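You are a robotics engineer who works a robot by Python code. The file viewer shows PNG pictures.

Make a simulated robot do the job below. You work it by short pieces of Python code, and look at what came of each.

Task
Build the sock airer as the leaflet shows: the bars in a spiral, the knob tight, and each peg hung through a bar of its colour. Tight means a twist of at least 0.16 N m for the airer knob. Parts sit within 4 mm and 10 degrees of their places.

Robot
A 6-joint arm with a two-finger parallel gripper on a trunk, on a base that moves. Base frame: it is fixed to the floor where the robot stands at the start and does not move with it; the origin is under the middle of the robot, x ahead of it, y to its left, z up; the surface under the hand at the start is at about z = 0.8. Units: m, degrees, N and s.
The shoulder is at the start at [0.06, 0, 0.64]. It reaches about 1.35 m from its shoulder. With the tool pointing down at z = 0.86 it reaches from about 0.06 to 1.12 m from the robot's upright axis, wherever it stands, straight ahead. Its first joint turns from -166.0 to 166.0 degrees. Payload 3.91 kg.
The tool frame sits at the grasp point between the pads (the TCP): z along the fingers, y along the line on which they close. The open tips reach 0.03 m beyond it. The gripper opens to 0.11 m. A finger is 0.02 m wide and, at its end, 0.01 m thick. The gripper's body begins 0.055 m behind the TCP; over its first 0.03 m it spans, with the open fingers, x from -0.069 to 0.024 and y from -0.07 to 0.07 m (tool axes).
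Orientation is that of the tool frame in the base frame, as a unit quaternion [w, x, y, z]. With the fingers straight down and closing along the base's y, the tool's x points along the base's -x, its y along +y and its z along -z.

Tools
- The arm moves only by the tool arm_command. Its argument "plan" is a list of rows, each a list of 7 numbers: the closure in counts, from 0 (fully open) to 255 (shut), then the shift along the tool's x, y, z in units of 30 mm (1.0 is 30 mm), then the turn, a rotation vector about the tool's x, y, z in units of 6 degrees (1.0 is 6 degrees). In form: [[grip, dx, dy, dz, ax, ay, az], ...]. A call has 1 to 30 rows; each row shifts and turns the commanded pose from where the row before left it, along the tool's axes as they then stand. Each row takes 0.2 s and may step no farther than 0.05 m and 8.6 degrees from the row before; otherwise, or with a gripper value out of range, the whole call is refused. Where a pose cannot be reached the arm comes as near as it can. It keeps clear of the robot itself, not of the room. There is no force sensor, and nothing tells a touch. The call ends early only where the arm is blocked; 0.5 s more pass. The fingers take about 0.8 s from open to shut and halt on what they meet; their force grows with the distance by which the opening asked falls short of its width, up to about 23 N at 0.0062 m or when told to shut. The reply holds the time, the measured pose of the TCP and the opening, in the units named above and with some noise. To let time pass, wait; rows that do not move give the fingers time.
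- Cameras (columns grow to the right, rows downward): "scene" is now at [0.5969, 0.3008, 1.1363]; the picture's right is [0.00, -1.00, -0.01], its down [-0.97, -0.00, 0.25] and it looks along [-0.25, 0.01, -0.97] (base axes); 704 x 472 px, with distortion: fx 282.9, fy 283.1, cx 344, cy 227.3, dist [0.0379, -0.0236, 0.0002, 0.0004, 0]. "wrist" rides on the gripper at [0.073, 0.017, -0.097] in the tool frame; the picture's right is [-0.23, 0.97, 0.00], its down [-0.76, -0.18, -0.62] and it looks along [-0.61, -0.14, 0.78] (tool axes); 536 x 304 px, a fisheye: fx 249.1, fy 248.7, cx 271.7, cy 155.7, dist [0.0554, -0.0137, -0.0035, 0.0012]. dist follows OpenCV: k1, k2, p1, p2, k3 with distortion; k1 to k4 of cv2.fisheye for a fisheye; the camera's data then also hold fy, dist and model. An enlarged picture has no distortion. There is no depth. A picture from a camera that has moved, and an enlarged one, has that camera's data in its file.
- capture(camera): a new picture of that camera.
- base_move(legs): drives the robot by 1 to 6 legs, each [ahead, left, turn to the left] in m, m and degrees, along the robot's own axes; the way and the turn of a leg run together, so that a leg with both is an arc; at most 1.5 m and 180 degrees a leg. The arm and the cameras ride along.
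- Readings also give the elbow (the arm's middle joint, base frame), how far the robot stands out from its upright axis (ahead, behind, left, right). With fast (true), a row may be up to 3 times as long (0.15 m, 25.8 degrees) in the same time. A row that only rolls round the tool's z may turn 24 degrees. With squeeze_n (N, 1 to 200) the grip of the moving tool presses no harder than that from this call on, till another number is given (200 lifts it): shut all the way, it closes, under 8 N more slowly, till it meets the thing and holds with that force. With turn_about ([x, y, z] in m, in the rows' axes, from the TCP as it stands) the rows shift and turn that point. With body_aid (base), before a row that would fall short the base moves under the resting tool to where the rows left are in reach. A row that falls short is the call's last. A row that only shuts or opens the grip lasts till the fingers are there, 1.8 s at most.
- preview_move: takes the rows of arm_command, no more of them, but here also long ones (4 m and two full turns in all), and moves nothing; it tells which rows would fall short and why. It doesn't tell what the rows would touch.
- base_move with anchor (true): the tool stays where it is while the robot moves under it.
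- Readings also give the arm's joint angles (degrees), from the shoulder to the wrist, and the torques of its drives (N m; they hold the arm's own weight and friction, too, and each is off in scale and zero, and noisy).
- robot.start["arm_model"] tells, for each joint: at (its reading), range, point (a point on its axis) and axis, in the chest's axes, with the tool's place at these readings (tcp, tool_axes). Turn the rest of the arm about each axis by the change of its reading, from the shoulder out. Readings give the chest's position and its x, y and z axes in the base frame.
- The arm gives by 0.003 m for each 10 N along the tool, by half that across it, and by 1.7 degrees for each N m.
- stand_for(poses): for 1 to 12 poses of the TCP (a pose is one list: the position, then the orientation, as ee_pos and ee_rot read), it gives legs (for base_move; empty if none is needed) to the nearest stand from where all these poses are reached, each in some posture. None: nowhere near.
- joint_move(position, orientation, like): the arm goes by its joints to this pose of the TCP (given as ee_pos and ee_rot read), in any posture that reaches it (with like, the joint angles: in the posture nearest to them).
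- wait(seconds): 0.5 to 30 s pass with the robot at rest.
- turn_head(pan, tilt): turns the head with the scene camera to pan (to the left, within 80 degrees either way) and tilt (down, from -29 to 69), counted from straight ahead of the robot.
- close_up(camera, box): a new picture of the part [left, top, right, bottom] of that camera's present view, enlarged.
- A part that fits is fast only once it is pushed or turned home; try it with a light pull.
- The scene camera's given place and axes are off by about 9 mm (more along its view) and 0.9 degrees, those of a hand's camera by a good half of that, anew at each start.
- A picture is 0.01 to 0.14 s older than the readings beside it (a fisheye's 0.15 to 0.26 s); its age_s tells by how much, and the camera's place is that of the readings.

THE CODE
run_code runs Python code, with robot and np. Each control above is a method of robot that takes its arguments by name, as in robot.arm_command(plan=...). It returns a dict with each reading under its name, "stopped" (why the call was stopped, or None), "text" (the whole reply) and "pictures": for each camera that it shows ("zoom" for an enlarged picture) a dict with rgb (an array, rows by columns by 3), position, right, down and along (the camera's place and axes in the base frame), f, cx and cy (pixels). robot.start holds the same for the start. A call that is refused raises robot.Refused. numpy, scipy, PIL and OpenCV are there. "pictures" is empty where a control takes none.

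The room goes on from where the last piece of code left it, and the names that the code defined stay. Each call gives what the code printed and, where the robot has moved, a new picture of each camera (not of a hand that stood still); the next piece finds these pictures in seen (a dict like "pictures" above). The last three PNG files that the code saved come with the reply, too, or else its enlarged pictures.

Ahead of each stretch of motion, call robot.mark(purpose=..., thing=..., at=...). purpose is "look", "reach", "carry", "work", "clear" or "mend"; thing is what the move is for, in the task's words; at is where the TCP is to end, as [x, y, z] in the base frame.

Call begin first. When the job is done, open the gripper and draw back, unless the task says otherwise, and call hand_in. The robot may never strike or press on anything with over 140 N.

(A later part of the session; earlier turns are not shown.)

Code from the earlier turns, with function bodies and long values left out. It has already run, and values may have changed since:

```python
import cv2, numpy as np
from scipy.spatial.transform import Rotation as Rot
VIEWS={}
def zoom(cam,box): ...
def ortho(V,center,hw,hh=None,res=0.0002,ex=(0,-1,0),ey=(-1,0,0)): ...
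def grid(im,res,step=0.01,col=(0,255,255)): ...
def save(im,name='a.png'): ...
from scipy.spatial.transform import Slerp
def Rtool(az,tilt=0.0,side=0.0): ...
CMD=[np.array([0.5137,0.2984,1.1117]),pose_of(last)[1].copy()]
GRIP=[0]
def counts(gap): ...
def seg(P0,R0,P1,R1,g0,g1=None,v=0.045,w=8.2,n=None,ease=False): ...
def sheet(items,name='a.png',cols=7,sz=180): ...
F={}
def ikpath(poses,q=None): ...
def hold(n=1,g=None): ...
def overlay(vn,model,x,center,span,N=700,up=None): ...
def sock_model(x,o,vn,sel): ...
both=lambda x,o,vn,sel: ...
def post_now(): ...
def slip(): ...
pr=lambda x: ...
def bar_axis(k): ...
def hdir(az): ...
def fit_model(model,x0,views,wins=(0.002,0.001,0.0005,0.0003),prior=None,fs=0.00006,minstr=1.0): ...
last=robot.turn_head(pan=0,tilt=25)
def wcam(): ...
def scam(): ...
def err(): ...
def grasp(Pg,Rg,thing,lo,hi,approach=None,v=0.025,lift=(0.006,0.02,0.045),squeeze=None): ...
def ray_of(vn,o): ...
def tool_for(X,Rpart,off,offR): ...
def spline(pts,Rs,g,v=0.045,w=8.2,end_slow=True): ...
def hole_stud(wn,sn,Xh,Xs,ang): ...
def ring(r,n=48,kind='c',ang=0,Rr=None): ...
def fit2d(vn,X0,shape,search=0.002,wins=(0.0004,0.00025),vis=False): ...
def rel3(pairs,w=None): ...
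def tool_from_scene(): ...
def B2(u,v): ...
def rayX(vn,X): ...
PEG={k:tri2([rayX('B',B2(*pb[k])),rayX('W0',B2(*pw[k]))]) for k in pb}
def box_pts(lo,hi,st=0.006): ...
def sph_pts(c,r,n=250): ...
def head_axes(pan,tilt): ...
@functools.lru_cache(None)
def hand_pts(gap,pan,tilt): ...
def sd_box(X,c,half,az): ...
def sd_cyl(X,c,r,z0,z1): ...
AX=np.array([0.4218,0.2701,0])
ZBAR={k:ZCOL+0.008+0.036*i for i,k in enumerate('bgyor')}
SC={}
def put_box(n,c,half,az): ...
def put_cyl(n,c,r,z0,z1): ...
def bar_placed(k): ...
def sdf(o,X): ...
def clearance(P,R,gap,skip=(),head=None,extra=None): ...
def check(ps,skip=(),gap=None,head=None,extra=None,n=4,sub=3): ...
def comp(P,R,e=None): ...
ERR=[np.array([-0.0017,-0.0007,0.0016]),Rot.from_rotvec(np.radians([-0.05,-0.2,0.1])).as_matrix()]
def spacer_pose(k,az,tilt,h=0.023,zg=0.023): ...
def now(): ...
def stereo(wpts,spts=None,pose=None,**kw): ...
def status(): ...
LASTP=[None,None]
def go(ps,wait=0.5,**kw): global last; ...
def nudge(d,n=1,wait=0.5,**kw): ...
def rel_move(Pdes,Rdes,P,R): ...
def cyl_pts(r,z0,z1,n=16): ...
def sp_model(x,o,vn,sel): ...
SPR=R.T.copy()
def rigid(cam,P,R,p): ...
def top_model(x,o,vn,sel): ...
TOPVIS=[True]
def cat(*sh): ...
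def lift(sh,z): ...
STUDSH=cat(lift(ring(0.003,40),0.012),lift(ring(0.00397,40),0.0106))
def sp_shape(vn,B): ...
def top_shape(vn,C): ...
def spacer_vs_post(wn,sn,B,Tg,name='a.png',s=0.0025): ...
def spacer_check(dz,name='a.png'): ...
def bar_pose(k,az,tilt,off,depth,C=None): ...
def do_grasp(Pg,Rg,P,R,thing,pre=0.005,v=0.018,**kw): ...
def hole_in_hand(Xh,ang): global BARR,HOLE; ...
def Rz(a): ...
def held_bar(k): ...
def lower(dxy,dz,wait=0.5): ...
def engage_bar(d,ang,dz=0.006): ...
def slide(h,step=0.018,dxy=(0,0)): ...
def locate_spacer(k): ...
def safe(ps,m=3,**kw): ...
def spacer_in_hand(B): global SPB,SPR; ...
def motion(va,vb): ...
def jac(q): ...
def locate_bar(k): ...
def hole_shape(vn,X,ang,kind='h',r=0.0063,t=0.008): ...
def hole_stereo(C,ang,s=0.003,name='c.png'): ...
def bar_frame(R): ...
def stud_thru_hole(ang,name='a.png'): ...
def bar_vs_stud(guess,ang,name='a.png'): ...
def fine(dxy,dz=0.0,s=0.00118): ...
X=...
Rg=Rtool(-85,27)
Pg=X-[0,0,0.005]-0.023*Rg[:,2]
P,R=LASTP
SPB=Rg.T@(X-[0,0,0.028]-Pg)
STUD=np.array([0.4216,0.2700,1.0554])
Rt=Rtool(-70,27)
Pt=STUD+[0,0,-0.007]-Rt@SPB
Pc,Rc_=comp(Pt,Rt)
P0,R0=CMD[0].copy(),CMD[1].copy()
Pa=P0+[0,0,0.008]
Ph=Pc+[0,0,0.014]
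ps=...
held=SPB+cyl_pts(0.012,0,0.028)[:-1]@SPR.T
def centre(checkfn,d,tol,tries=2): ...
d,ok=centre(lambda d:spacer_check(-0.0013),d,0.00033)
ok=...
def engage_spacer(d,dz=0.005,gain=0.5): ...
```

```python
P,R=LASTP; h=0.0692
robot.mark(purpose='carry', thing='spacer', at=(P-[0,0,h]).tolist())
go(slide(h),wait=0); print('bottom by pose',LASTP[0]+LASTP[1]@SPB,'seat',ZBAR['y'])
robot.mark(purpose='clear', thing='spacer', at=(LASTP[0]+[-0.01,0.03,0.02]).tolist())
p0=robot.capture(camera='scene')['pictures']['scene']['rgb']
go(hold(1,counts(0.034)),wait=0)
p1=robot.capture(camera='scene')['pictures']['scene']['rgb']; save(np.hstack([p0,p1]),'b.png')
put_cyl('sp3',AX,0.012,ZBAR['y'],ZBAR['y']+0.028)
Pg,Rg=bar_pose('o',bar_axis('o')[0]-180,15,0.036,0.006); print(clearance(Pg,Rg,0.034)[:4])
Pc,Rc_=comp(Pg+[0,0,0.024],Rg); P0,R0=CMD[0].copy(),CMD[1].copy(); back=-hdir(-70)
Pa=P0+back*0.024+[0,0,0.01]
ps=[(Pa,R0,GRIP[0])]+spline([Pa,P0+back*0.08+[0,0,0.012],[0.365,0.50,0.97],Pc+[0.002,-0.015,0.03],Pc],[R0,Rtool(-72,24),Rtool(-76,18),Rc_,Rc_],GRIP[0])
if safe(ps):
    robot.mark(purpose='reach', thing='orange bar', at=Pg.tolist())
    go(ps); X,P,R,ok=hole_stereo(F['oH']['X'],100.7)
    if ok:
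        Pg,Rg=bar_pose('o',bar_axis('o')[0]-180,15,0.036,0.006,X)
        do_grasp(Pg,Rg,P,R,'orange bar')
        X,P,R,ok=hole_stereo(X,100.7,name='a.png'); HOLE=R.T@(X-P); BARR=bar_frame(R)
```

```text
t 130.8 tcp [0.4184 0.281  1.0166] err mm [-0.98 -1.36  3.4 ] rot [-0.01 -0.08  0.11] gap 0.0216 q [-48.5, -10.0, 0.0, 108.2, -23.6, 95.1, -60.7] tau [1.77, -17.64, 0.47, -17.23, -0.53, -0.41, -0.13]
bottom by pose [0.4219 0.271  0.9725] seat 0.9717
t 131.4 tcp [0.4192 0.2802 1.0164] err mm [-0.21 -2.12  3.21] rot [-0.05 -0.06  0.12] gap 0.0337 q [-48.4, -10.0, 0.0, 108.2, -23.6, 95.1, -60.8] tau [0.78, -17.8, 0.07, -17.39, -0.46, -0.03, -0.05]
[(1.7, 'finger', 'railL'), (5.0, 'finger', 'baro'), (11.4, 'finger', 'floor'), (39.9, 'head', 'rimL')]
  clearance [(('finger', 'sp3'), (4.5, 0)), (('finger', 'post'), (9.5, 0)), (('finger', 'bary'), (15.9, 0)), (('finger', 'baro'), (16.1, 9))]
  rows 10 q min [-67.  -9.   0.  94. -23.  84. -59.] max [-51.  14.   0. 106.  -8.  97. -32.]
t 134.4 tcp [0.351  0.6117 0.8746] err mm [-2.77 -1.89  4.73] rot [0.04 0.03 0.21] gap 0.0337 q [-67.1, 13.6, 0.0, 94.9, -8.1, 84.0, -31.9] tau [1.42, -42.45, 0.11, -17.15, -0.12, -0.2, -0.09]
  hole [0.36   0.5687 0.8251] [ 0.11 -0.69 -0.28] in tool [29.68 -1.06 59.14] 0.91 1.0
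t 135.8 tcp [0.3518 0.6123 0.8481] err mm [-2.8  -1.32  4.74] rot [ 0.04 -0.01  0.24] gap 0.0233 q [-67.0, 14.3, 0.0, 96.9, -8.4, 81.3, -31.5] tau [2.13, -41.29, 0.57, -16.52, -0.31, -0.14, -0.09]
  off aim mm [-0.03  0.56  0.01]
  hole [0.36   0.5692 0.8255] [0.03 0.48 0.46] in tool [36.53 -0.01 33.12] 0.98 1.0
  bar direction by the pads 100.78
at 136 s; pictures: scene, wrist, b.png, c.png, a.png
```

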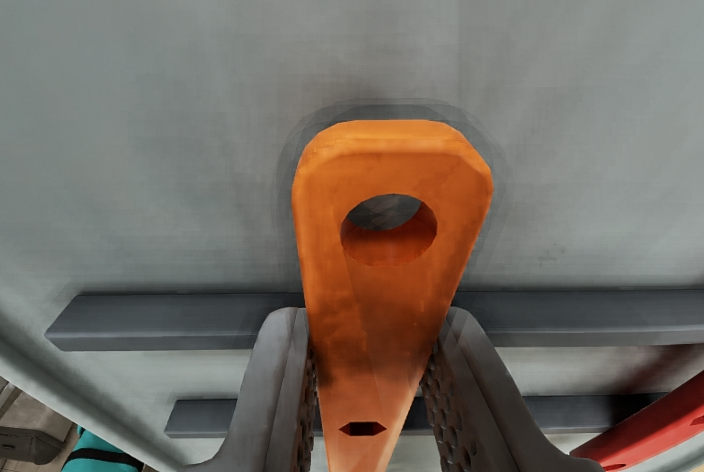

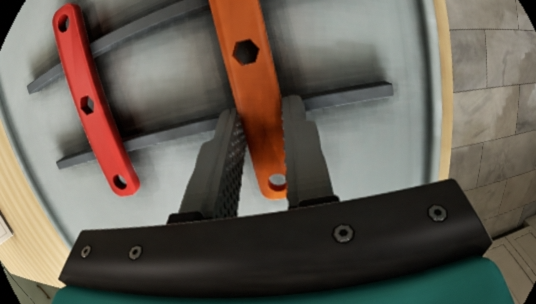

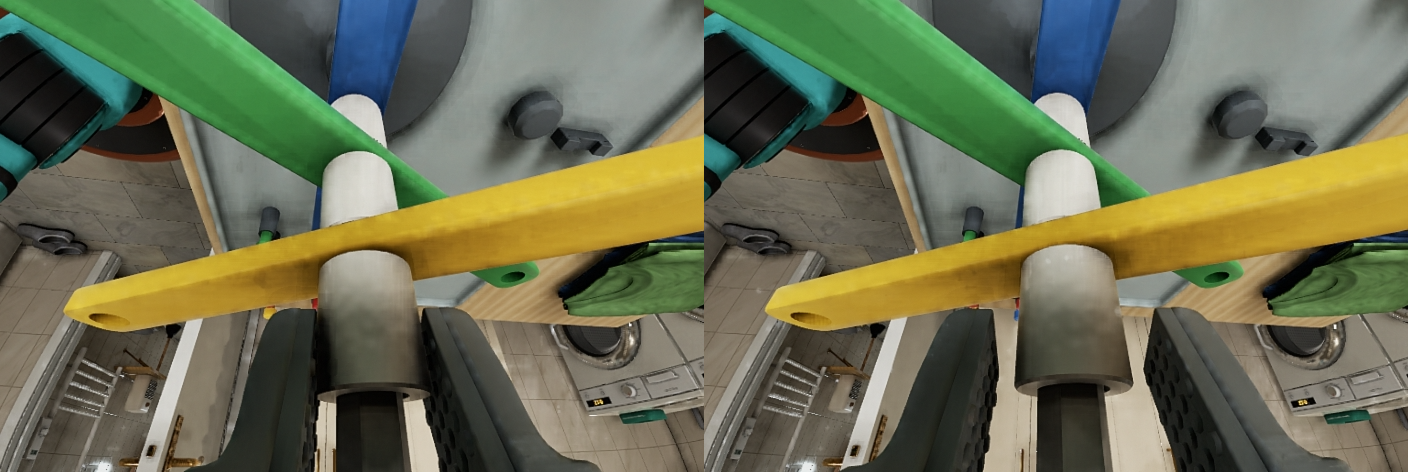

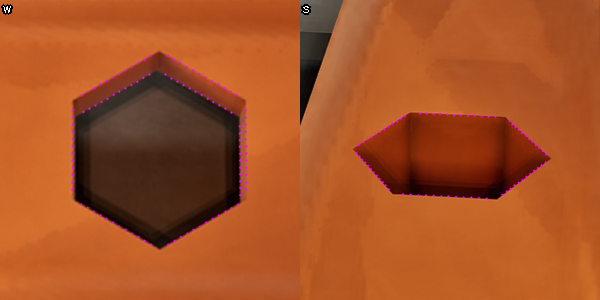

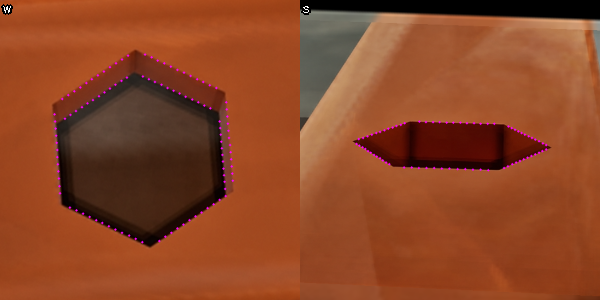

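```python
del SC['baro']
ERR[0]=np.array([-0.0015,-0.0018,0.0038]); ERR[1]=Rot.from_rotvec(np.radians([0.05,-0.1,0.2])).as_matrix()
Pt,Rt=tool_for(STUD+[0,0,0.012],Rz(100.6),HOLE,BARR); Pc,Rc_=comp(Pt,Rt); P0,R0=CMD[0].copy(),CMD[1].copy(); Pa=P0+[0,0,0.007]
ps=[(Pa,R0,255)]+spline([Pa,P0+[0.003,-0.008,0.055],[0.378,0.52,1.06],[0.40,0.39,Pc[2]+0.02],Pc+[0,0,0.007]],[R0,R0,Rc_,Rc_,Rc_],255)+[(Pc,Rc_,255)]
if ok and safe(ps,m=2.5,gap=0.024,extra=held_bar('o'),skip=(('held','railL'),('held','railR'),('finger','railL'))):
    robot.mark(purpose='carry', thing='orange bar', at=Pt.tolist())
    go(ps); d=stud_thru_hole(100.6,'b.png')
    if np.linalg.norm(d[:2])<0.003 and abs(d[2]+0.012)<0.003:
        lower(d*0.8,d[2]-0.0023); d=bar_vs_stud(np.array([0,0,0.0023]),100.6)
```

```text
clearance [(('held', 'stud'), (3.7, 12)), (('finger', 'floor'), (12.5, 0)), (('held', 'floor'), (13.6, 0)), (('held', 'post'), (15.7, 12))]
  rows 13 q min [-67.  -9.   0.  86. -12.  82. -55.] max [-47.  15.   0.  98.  -8. 103. -31.]
t 139.3 tcp [0.4141 0.3141 1.0895] err mm [-0.9  -0.76  3.42] rot [ 0.11 -0.12  0.4 ] gap 0.0233 q [-46.9, -8.9, 0.0, 97.9, -12.3, 99.6, -55.0] tau [0.95, -18.88, 0.58, -17.83, -0.11, -0.18, -0.11]
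  hole moved in grip mm [-0.03  0.01 -0.01] stud at [0.4214 0.2705 1.0554] stud top - hole mm [ -0.97  -0.67 -11.58]
t 140.9 tcp [0.4134 0.3134 1.0759] err mm [-0.78 -0.94  3.67] rot [ 0.13 -0.17  0.38] gap 0.0233 q [-46.9, -9.2, 0.0, 99.6, -12.3, 98.1, -54.7] tau [1.09, -18.76, 0.25, -17.72, -0.19, -0.18, -0.11]
  stud top - hole mm [-0.06  0.61  2.42] misfit [0.01, 0.01] hole by pose [0.4217 0.2704 1.0533]
at 141 s; pictures: scene, wrist, b.png, a.png
```

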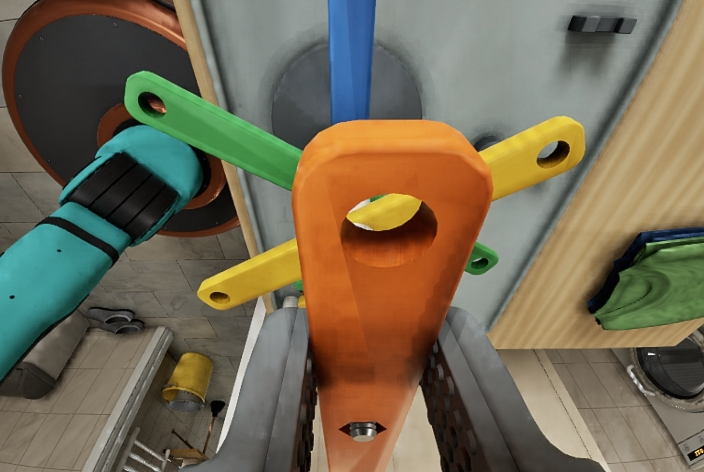

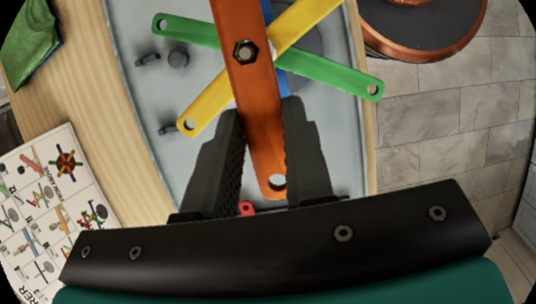

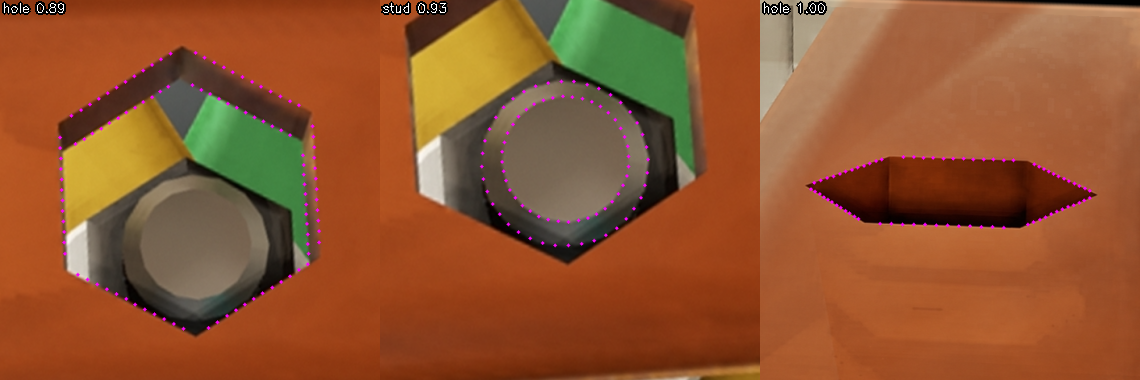

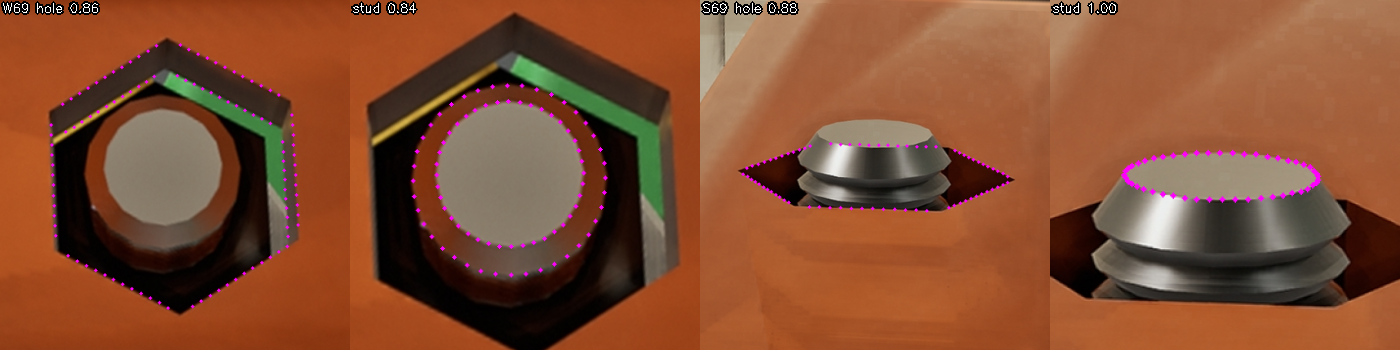

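```python
nudge(np.r_[d[:2]*0.65,-0.0007]); d=bar_vs_stud(np.array([0,0,d[2]+0.0006]),100.6)
if np.linalg.norm(d[:2])<0.00033:
    d2=engage_bar(d*[0.4,0.4,1],100.6,dz=0.0035)
```

```text
t 142.2 tcp [0.4128 0.3136 1.0752] err mm [-1.44 -1.12  3.62] rot [ 0.12 -0.2   0.4 ] gap 0.0233 q [-47.0, -9.2, 0.0, 99.7, -12.3, 98.1, -54.6] tau [1.01, -18.7, 0.36, -17.66, -0.22, -0.2, -0.12]
  stud top - hole mm [0.54 0.18 3.04] misfit [0.02, 0.02] hole by pose [0.421  0.2706 1.0526]
at 142 s; pictures: scene, wrist, a.png
```

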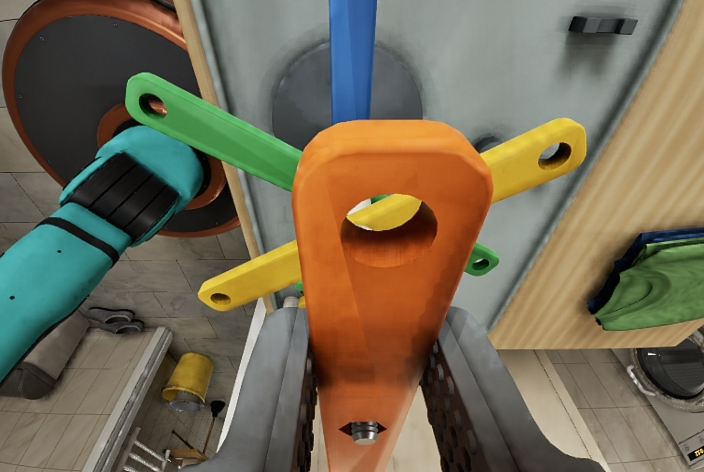

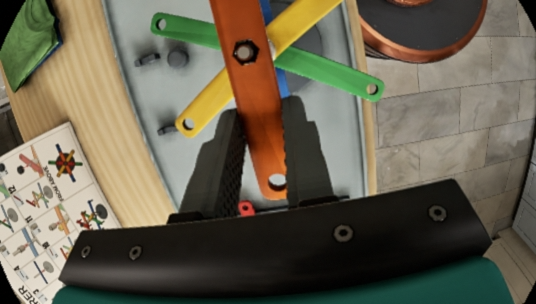

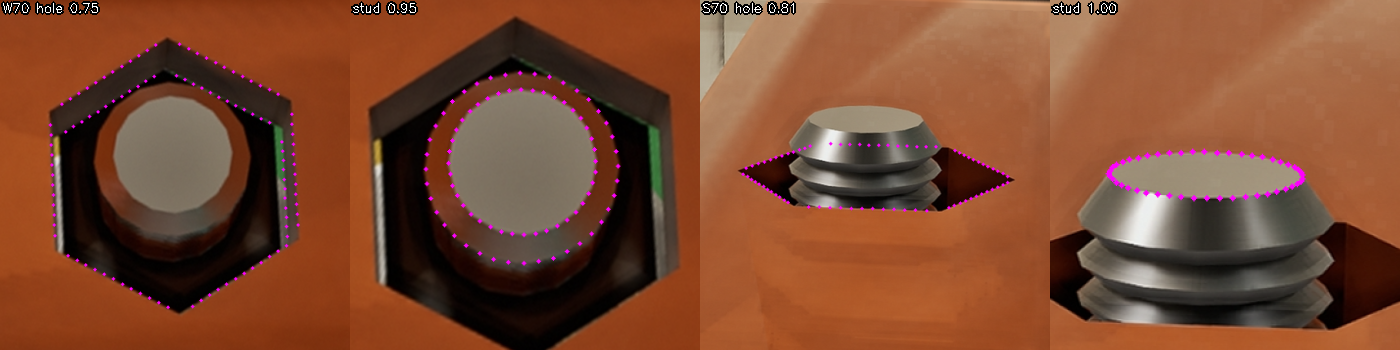

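```python
def roll_for(d,off,gain=0.8):
    dy=d[:2]@LASTP[1][:2,1]; a=gain*dy/off[0]; print('  roll %.2f deg'%np.degrees(a))
    return CMD[1]@Rot.from_rotvec([0,0,a]).as_matrix()
go([(CMD[0].copy(),roll_for(d,HOLE),255)]); d=bar_vs_stud(np.array([0,0,d[2]]),101.2)
if np.linalg.norm(d[:2])<0.0003:
    d2=engage_bar(d*[0,0,1],101.2,dz=0.0035)
```

```text
roll -0.70 deg
t 143.1 tcp [0.4132 0.313  1.0747] err mm [-1.02 -1.77  3.2 ] rot [ 0.14 -0.3   0.2 ] gap 0.0233 q [-46.9, -9.2, 0.0, 99.7, -12.3, 98.0, -55.1] tau [0.98, -18.45, 0.41, -17.96, -0.21, -0.19, -0.1]
  stud top - hole mm [-0.05  0.38  3.36] misfit [0.01, 0.01] hole by pose [0.4218 0.27   1.0522]
at 143 s; pictures: scene, wrist, a.png
```

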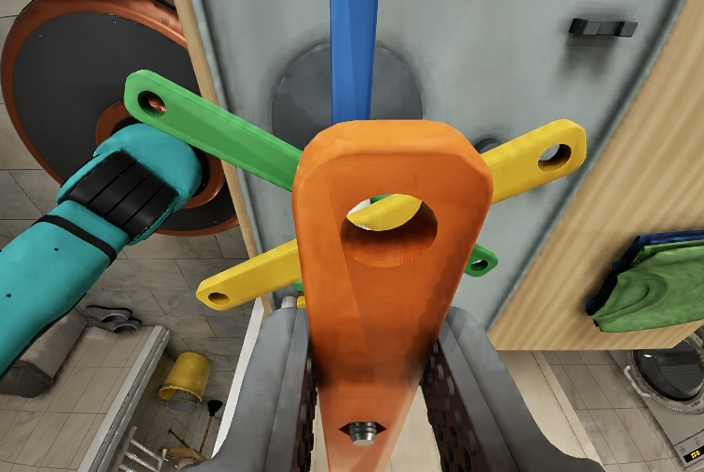

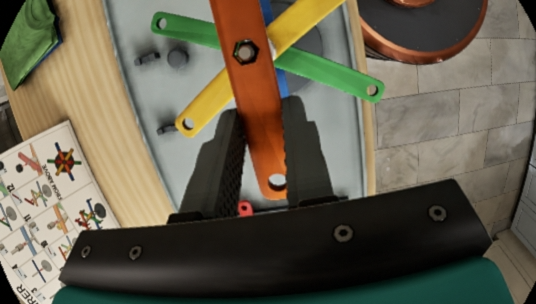

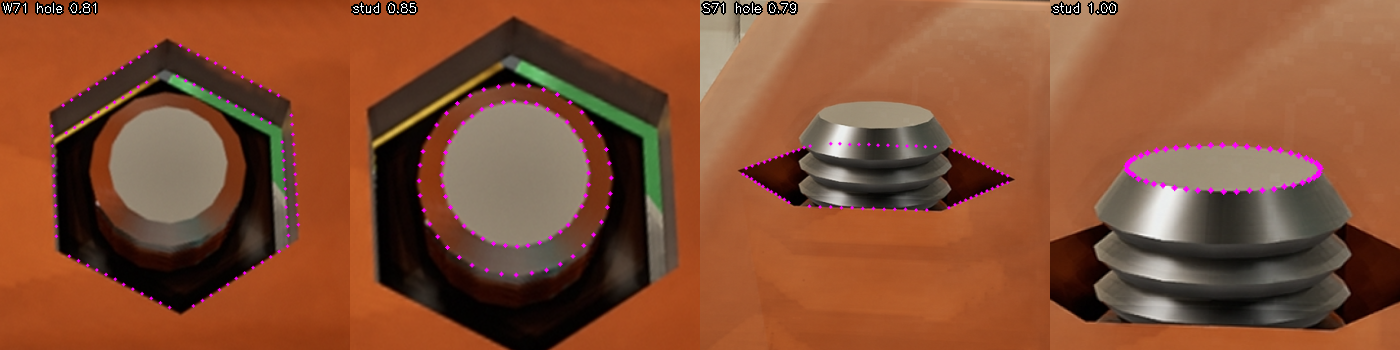

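```python
tau0=np.array(last['joint torques'])
P0=CMD[0].copy(); l=np.r_[d[:2]*0.55,0]
go([(P0+l,CMD[1].copy(),255),(P0+l-[0,0,0.001],CMD[1].copy(),255),(P0+l-[0,0,0.0022],CMD[1].copy(),255)])
d2=bar_vs_stud(np.array([0,0,d[2]+0.0016]),101.2); print((last['joint torques']-tau0).round(1))
```

```text
t 144.6 tcp [0.4125 0.3136 1.0729] err mm [-1.7  -1.39  3.57] rot [ 0.1  -0.27  0.2 ] gap 0.0233 q [-47.0, -9.2, 0.0, 99.9, -12.3, 97.8, -55.0] tau [1.21, -18.49, 0.26, -17.98, -0.18, -0.17, -0.06]
  stud top - hole mm [ 0.56 -0.01  5.28] misfit [0.02, 0.02] hole by pose [0.4211 0.2706 1.0504]
[ 0.2 -0.  -0.1 -0.   0.   0.   0. ]
at 145 s; pictures: scene, wrist, a.png
```

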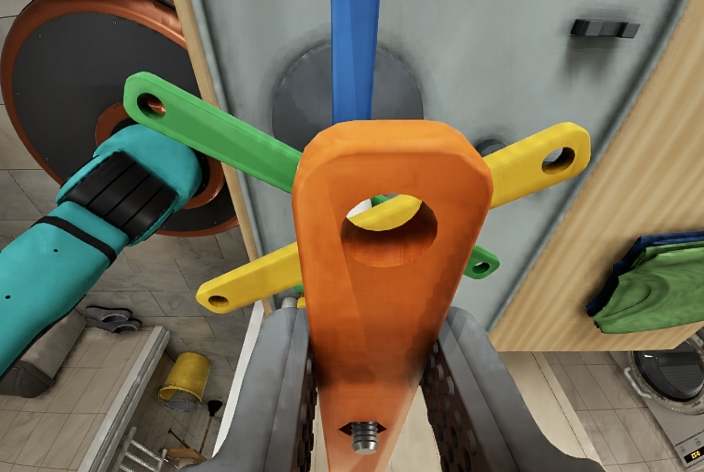

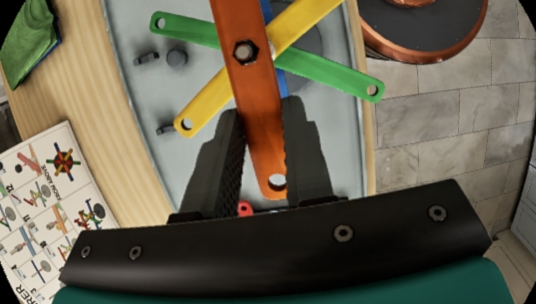

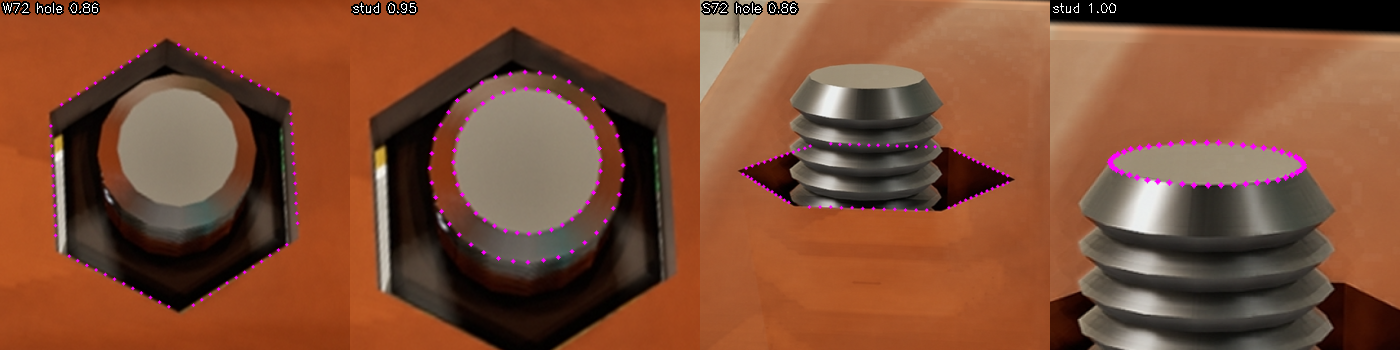

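```python
d3=engage_bar(d2*[0.5,0.5,1],101.0,dz=0.004); print((last['joint torques']-tau0).round(1))
if abs(d3[2]-d2[2]-0.004)<0.001:
    h=0.0479-d3[2]-0.0004; P,R=now()
    robot.mark(purpose='carry', thing='orange bar', at=(P-[0,0,h]).tolist())
    go(slide(h),wait=0); print('hole by pose',LASTP[0]+LASTP[1]@HOLE,'seat',ZBAR['o'])
bar_placed('o'); put_cyl('sp4',AX,0.012,ZBAR['o'],ZBAR['o']+0.028)
for az in (-120,-100,-79,-60,-40):
    for tl in (15,22):
        Pg,Rg=spacer_pose('s4',az,tl); print(az,tl,clearance(Pg,Rg,0.032,skip=(('finger','s4'),('finger','floor')))[:3])
del SC['sp4']
```

```text
t 146.3 tcp [0.4127 0.3131 1.0692] err mm [-1.64 -1.9   3.81] rot [ 0.13 -0.31  0.22] gap 0.0233 q [-46.9, -9.2, 0.0, 100.4, -12.3, 97.4, -55.0] tau [1.38, -18.8, 0.27, -18.01, -0.19, -0.12, -0.08]
  stud top - hole mm [-0.    0.2   9.14] misfit [0.01, 0.01] hole by pose [0.4214 0.2701 1.0466]
[ 0.4 -0.4 -0.1 -0.1  0.   0.1  0. ]
t 147.6 tcp [0.4131 0.3138 1.031 ] err mm [-1.33 -1.19  4.03] rot [ 0.04 -0.2   0.2 ] gap 0.0233 q [-47.0, -9.3, 0.0, 104.4, -12.2, 93.7, -54.1] tau [1.41, -18.47, 0.42, -17.6, -0.14, -0.24, -0.08]
hole by pose [0.4216 0.2708 1.0085] seat 1.0077
-120 15 [(-8.7, 'finger', 'pegr2'), (-3.3, 'head', 'pegg1'), (3.4, 'head', 'pegb1')]
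-120 22 [(-8.3, 'finger', 'pegr2'), (-4.9, 'head', 'pegg1'), (-4.7, 'head', 'pegb1')]
-100 15 [(-8.2, 'finger', 'pegr2'), (0.9, 'head', 'pegg1'), (3.0, 'finger', 'rimNear')]
-100 22 [(-8.1, 'finger', 'pegr2'), (-5.8, 'head', 'pegg1'), (0.6, 'head', 'pegy1')]
-79 15 [(-3.6, 'finger', 'pegg2'), (-2.3, 'finger', 'pegr2'), (-1.2, 'head', 'pegg1')]
-79 22 [(-6.5, 'finger', 'pegg2'), (-5.8, 'head', 'pegg1'), (-2.6, 'finger', 'pegr2')]
-60 15 [(-6.3, 'finger', 'pegg2'), (1.9, 'finger', 'rimNear'), (5.3, 'finger', 'pegr2')]
-60 22 [(-6.4, 'finger', 'pegg2'), (1.0, 'finger', 'rimNear'), (4.9, 'finger', 'pegr2')]
-40 15 [(-4.6, 'finger', 'pegg2'), (1.9, 'finger', 'rimNear'), (11.9, 'finger', 'pegr2')]
-40 22 [(-4.6, 'finger', 'pegg2'), (1.0, 'finger', 'rimNear'), (11.5, 'finger', 'pegr2')]
at 148 s; pictures: scene, wrist, a.png
```

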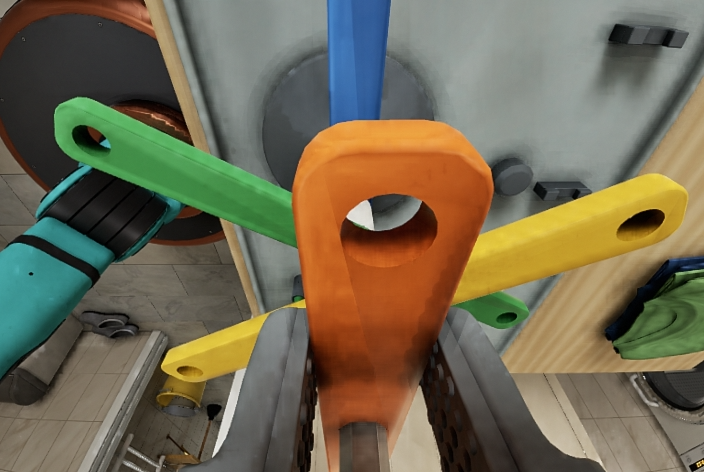

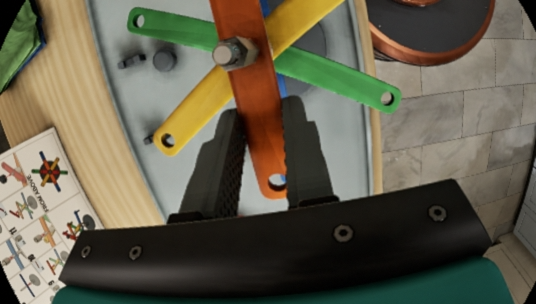

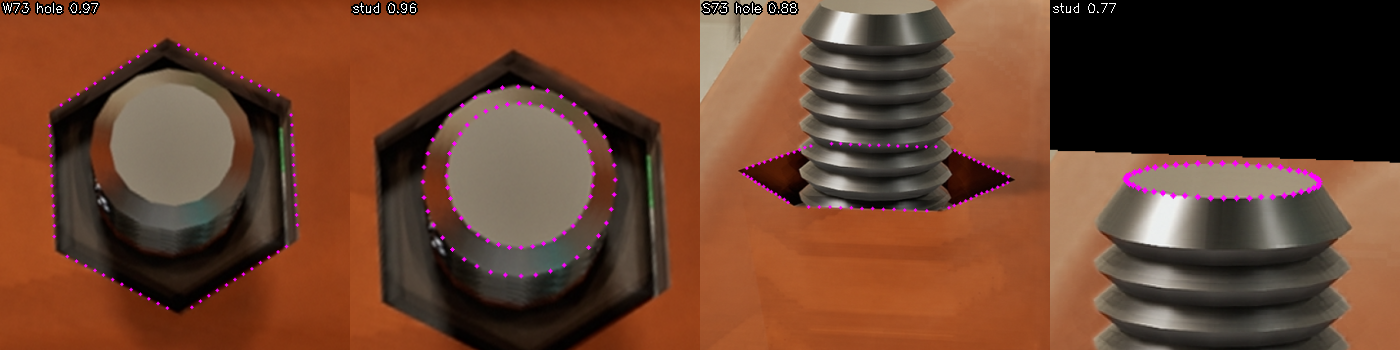

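```python
robot.mark(purpose='clear', thing='orange bar', at=(LASTP[0]+[0,0,0.02]).tolist())
p0=zoom('scene',[300,380,418,459])['rgb']
go(hold(1,counts(0.031)),wait=0)
p1=zoom('scene',[300,380,418,459])['rgb']; save(np.hstack([p0,p1]),'c.png')
o=SC['rimNear']; SC['rimNear']=('b',o[1]-[0,0,0.0025],o[2],o[3])
for az in (-25,-20,-15,-10,-169):
    for tl in ((22,27) if az>-100 else (0,8)):
        Pg,Rg=spacer_pose('s4',az,tl,h=0.024); q=ikpath(seg(*CMD,Pg,Rg,0))[-1]
        print(az,tl,clearance(Pg,Rg,0.031,skip=(('finger','s4'),('finger','floor')))[:3],q.round(0))
ims=[grid(ortho(VIEWS[n],np.r_[F['s4']['X'][:2],z],0.05,0.05,0.0002),0.0002,0.01) for n,z in (('W0',0.8334),('W0',0.86),('W4',0.86))]
save(np.hstack(ims))
```

```text
t 148.2 tcp [0.412  0.3143 1.0305] err mm [-2.42 -0.72  3.49] rot [-0.07 -0.12  0.22] gap 0.0311 q [-47.1, -9.3, 0.0, 104.4, -12.2, 93.8, -54.0] tau [1.76, -19.24, 0.45, -17.37, -0.2, -0.28, -0.1]
-25 22 [(-2.2, 'finger', 'pegg2'), (5.6, 'finger', 'rimNear'), (16.3, 'finger', 'pegr2')] [  -4.  -33.    0.  141.  -13.   53. -145.]
-25 27 [(-1.0, 'finger', 'pegg2'), (5.7, 'finger', 'rimNear'), (16.1, 'finger', 'pegr2')] [  -6.  -35.    0.  142.  -18.   50. -140.]
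-20 22 [(0.4, 'finger', 'pegg2'), (6.7, 'finger', 'rimNear'), (18.0, 'finger', 'pegr2')] [  -2.  -33.    0.  141.  -10.   52. -153.]
-20 27 [(0.8, 'finger', 'pegg2'), (6.9, 'finger', 'rimNear'), (17.8, 'finger', 'pegr2')] [  -4.  -35.    0.  143.  -14.   49. -149.]
-15 22 [(0.8, 'finger', 'pegg2'), (8.0, 'finger', 'rimNear'), (17.6, 'finger', 'pegr2')] [  -1.  -34.    0.  141.   -7.   52. -161.]
-15 27 [(0.7, 'finger', 'pegg2'), (8.4, 'finger', 'rimNear'), (17.4, 'finger', 'pegr2')] [  -2.  -36.    0.  143.  -10.   47. -158.]
-10 22 [(1.6, 'finger', 'pegg2'), (9.6, 'finger', 'rimNear'), (15.9, 'finger', 'pegr2')] [   1.  -34.    0.  141.   -4.   51. -169.]
-10 27 [(1.5, 'finger', 'pegg2'), (10.1, 'finger', 'rimNear'), (15.7, 'finger', 'pegr2')] [   0.  -36.    0.  143.   -6.   46. -167.]
-169 0 [(11.3, 'finger', 'pegr2'), (11.6, 'finger', 'pegg2'), (15.9, 'finger', 'rimNear')] [  3. -24.   0. 134.  -0.  70. -14.]
-169 8 [(5.8, 'head', 'pego2'), (7.3, 'finger', 'pegr2'), (7.4, 'finger', 'pegg2')] [  2. -21.   0. 132.  -2.  76. -12.]
at 148 s; pictures: scene, wrist, c.png, a.png
```

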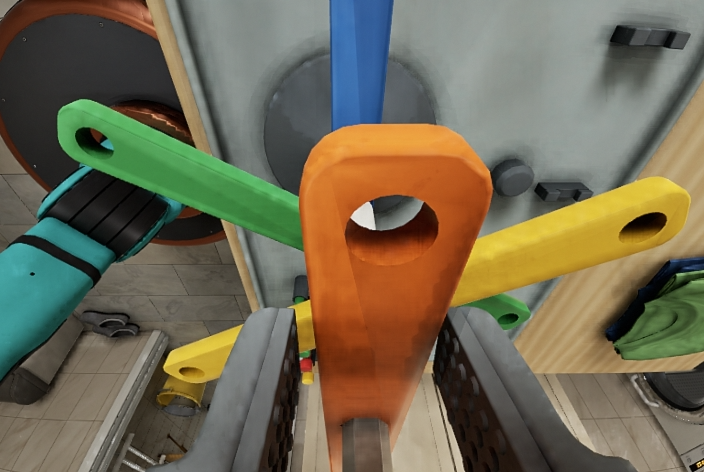

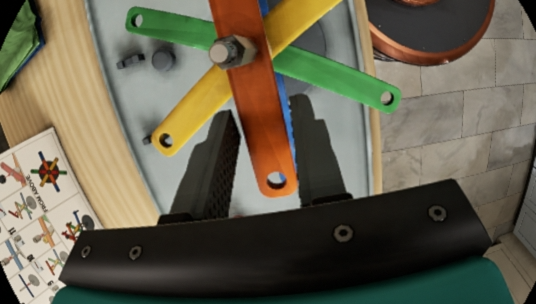

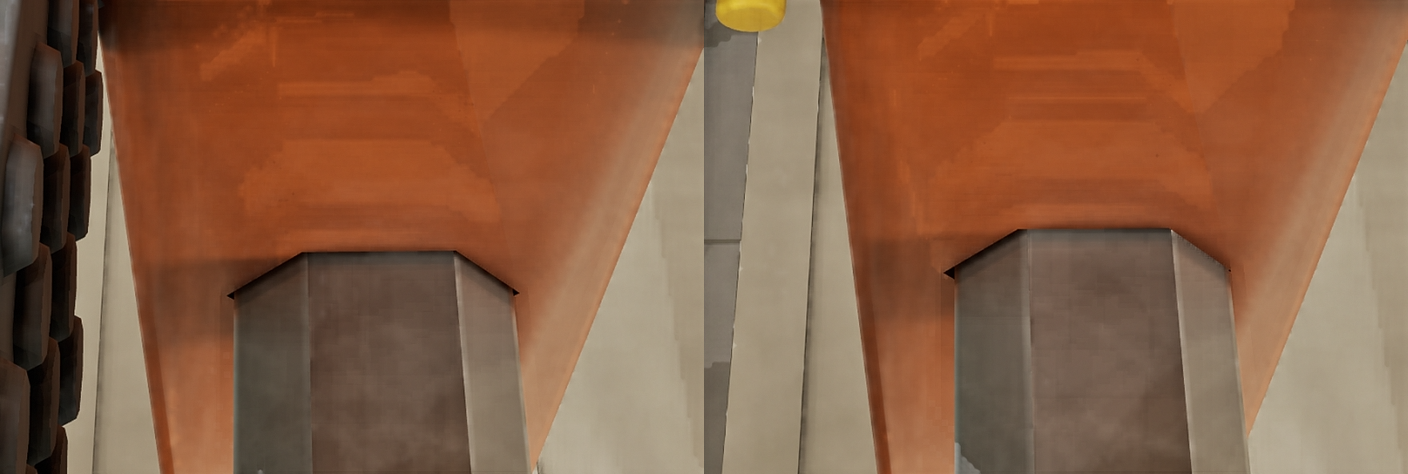

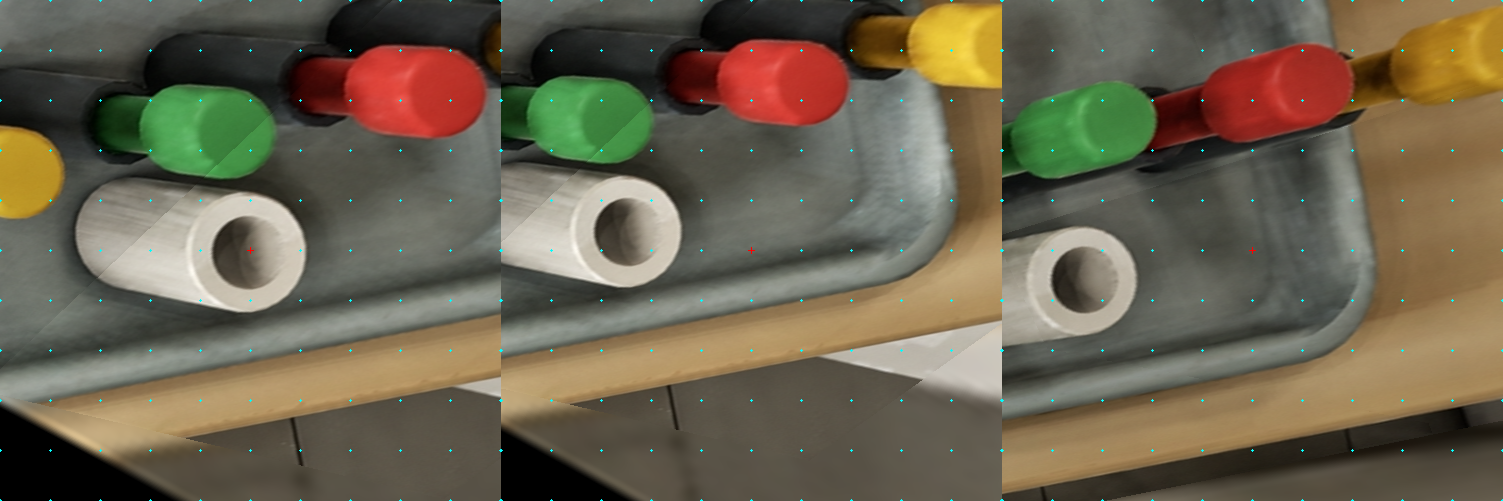

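```python
Pg,Rg=spacer_pose('s4',-169.2,0,h=0.021,zg=0.022)
Pc,Rc_=comp(Pg+[0,0,0.03],Rg); P0,R0=CMD[0].copy(),CMD[1].copy(); g=counts(0.033)
Pa=P0+[0,0.003,0.02]
sl=Slerp([0,1],Rot.from_matrix([R0,Rc_]))
ps=[(Pa,R0,GRIP[0])]+spline([Pa,P0+[-0.01,0.0,0.07],[0.39,0.17,1.08],Pc+[0,0.015,0.09],Pc+[0,0,0.02],Pc],[R0,sl(0.1).as_matrix(),sl(0.5).as_matrix(),sl(0.93).as_matrix(),Rc_,Rc_],[GRIP[0],GRIP[0],GRIP[0],GRIP[0],GRIP[0],GRIP[0]])
if safe(ps):
    robot.mark(purpose='reach', thing='spacer', at=Pg.tolist())
    go(ps); X,P,R=locate_spacer('s4')
```

```text
clearance [(('finger', 'baro'), (2.8, 0)), (('finger', 'stud'), (11.0, 4)), (('finger', 'pegg2'), (11.4, 14)), (('finger', 'pegr2'), (11.5, 14))]
  rows 15 q min [-47. -26.   0.  98. -12.  73. -54.] max [  3.  -9.   0. 132.  -0. 101. -13.]
NOT RUN
at 148 s; pictures: scene, wrist
```

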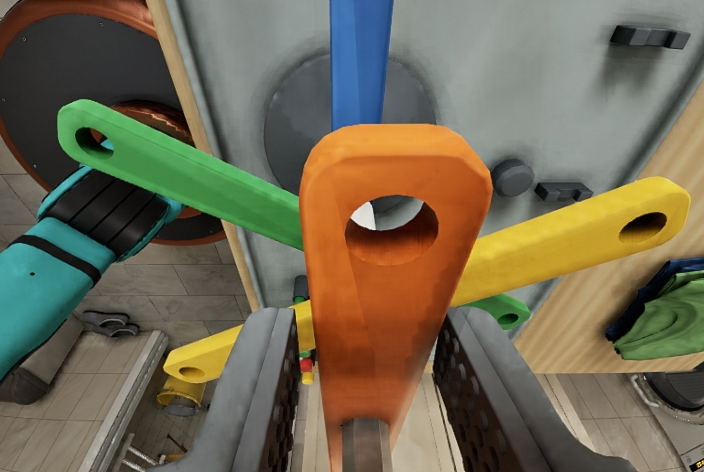

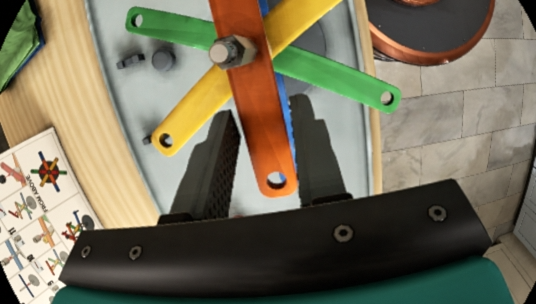

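```python
def check(ps,skip=(),gap=None,head=None,extra=None,n=4,sub=3):
    best={}; prev=(CMD[0],CMD[1],GRIP[0]); e=ERR[0]; dense=[]
    for i,p in enumerate(ps):
        dense+=[(P,R,g,i) for P,R,g in seg(prev[0],prev[1],p[0],p[1],prev[2],p[2],n=sub)]; prev=p
    # the same path as a lagging arm would round it off
    lag=[]; Pl,Rl=CMD[0].copy(),CMD[1].copy(); a=1-np.exp(-0.2/sub/0.14)
    for P,R,g,i in dense:
        Pl=Pl+a*(P-Pl); Rl=Rl@Rot.from_rotvec(a*Rot.from_matrix(Rl.T@R).as_rotvec()).as_matrix(); lag.append((Pl,Rl,g,i))
    for P,R,g,i in dense+lag:
        for d,pn,on in clearance(P+e,R,gap if gap is not None else 0.11*(1-g/255),skip,head,extra):
            if d<best.get((pn,on),(99,))[0]: best[pn,on]=(d,i)
    print('  clearance',[(k,v) for k,v in sorted(best.items(),key=lambda kv:kv[1])[:n]])
    Q=ikpath(ps); print('  rows',len(ps),'q min',Q.min(0).round(0),'max',Q.max(0).round(0))
    return min(v[0] for v in best.values()) if best else 99
ps=[(Pa,R0,GRIP[0])]+spline([Pa,P0+[-0.012,0.0,0.082],[0.39,0.17,1.09],Pc+[0,0.015,0.09],Pc+[0,0,0.02],Pc],[R0,sl(0.1).as_matrix(),sl(0.5).as_matrix(),sl(0.93).as_matrix(),Rc_,Rc_],GRIP[0])
if safe(ps,m=2):
    robot.mark(purpose='reach', thing='spacer', at=Pg.tolist())
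    go(ps); X,P,R=locate_spacer('s4')
```

```text
clearance [(('finger', 'baro'), (2.7, 0)), (('finger', 'pegg2'), (11.4, 14)), (('finger', 'pegr2'), (11.5, 14)), (('finger', 's4'), (15.4, 14))]
  rows 15 q min [-47. -26.   0.  96. -12.  73. -54.] max [  3.  -9.   0. 132.  -0. 102. -13.]
t 152.9 tcp [ 0.3905 -0.0166  0.8779] err mm [-1.34  0.16  3.41] rot [ 0.05 -0.04  0.24] gap 0.0311 q [2.9, -24.8, 0.0, 131.6, 0.0, 73.2, -13.7] tau [1.32, -2.19, 0.09, -17.8, 0.08, -0.43, -0.12]
  spacer top [ 0.3899 -0.0168  0.8341] [-0.5   1.73  0.66] 0.9583333333333334 0.9652777777777778 0.007397583940862334 0.007388687986978691
at 153 s; pictures: scene, wrist, a.png
```

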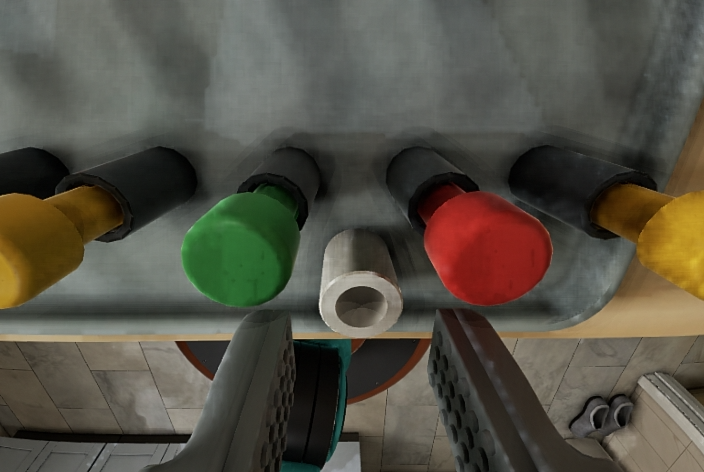

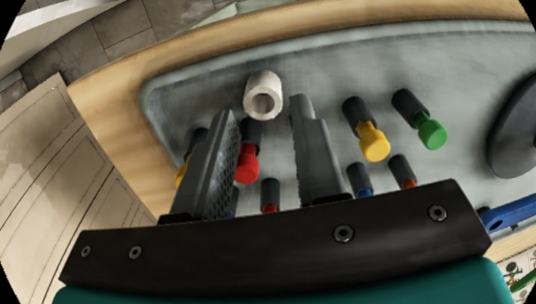

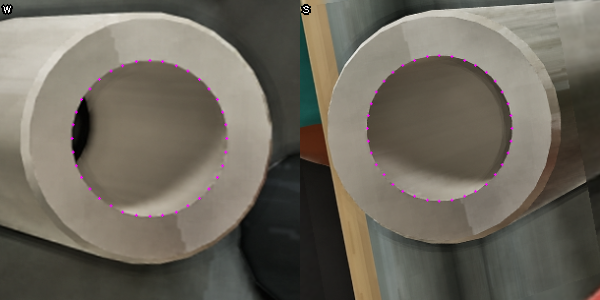

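```python
PEGV=stereo([PEG[k] for k in ('g1','y1','r2')],[PEG[k] for k in ('g2','r2')])
Rg=Rtool(-169.2,0); Pg=X-[0,0,0.007]-0.022*Rg[:,2]
do_grasp(Pg,Rg,P,R,'spacer')
F['tmp']=dict(X=X.copy()); X,P,R=locate_spacer('tmp'); del F['tmp']
SPB=R.T@(X-[0,0,0.028]-P); SPR=R.T.copy(); print(SPB*1000)
del SC['s4']
ERR[0]=np.array([-0.0015,-0.001,0.0035])
Rt=Rtool(-135,0); Pt=STUD+[0,0,0.004]-Rt@SPB; Pc,Rc_=comp(Pt,Rt); P0,R0=CMD[0].copy(),CMD[1].copy()
Pa=P0+[0,0,0.008]; sl=Slerp([0,1],Rot.from_matrix([R0,Rc_]))
ps=[(Pa,R0,255)]+spline([Pa,P0+[0,0,0.07],[0.40,0.08,1.07],Pc+[-0.005,-0.05,0.022],Pc+[0,0,0.007]],[R0,R0,sl(0.5).as_matrix(),Rc_,Rc_],255)+[(Pc,Rc_,255)]
held=SPB+cyl_pts(0.012,0,0.028)@SPR.T
if 0.02<last['finger_gap']<0.025 and safe(ps,m=2.5,gap=0.024,extra=held,skip=(('held','floor'),)):
    robot.mark(purpose='carry', thing='spacer', at=Pt.tolist())
    go(ps)
    P,R=now(); B=P+R@SPB; Tg=STUD-[0,0,0.012]
    wn,sn,P,R=stereo([B+[0,0,0.028],B,Tg-[0,0,0.01]],[B+[0,0,0.028],B+[0,0,0.003],Tg-[0,0,0.005]],pose=(P,R))
    both=lambda _,o,vn,sel:(np.vstack([B+ring(0.00735)[0]+[0,0,0.028],sp_model(np.r_[B,0,0],o,'S',None)[0],top_model(np.r_[Tg,np.radians(100.6)],o,'S',None)[0]]),)
    TOPVIS[0]=True
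    save(np.hstack([overlay(wn,both,None,B,0.15,650,up=[0,0,1]),overlay(sn,both,None,B+[0,0,0.004],0.33,650,up=[0,0,1])]),'b.png')
```

```text
t 154.3 tcp [ 0.3899 -0.0175  0.8483] err mm [-1.27 -0.55  2.67] rot [ 0.18 -0.37  0.2 ] gap 0.0227 q [3.1, -24.2, 0.0, 134.4, 0.1, 69.5, -13.9] tau [1.02, -2.67, 0.25, -17.42, 0.0, -0.48, -0.09]
  off aim mm [ 0.07 -0.71 -0.75]
  spacer top [ 0.3894 -0.017   0.8337] [-0.47 -0.16 -0.33] 0.9652777777777778 0.9097222222222222 0.007386681244352812 0.007215862851146522
[ 0.6828  0.5902 42.5826]
  clearance [(('held', 'stud'), (3.7, 12)), (('held', 'rimNear'), (11.2, 0)), (('finger', 'pegg2'), (11.9, 0)), (('finger', 'pegr2'), (12.0, 0))]
  rows 13 q min [-37. -26.   0.  99.  -0.  70. -17.] max [  3. -13.   0. 134.   0.  96.  -8.]
t 158.0 tcp [0.422  0.2702 1.1012] err mm [-1.97 -0.9   2.76] rot [0.15 0.14 0.31] gap 0.0227 q [-36.7, -13.5, 0.0, 99.9, 0.1, 93.6, -8.3] tau [1.11, -13.93, 0.3, -17.82, 0.03, -0.41, -0.08]
at 158 s; pictures: scene, wrist, a.png, b.png
```

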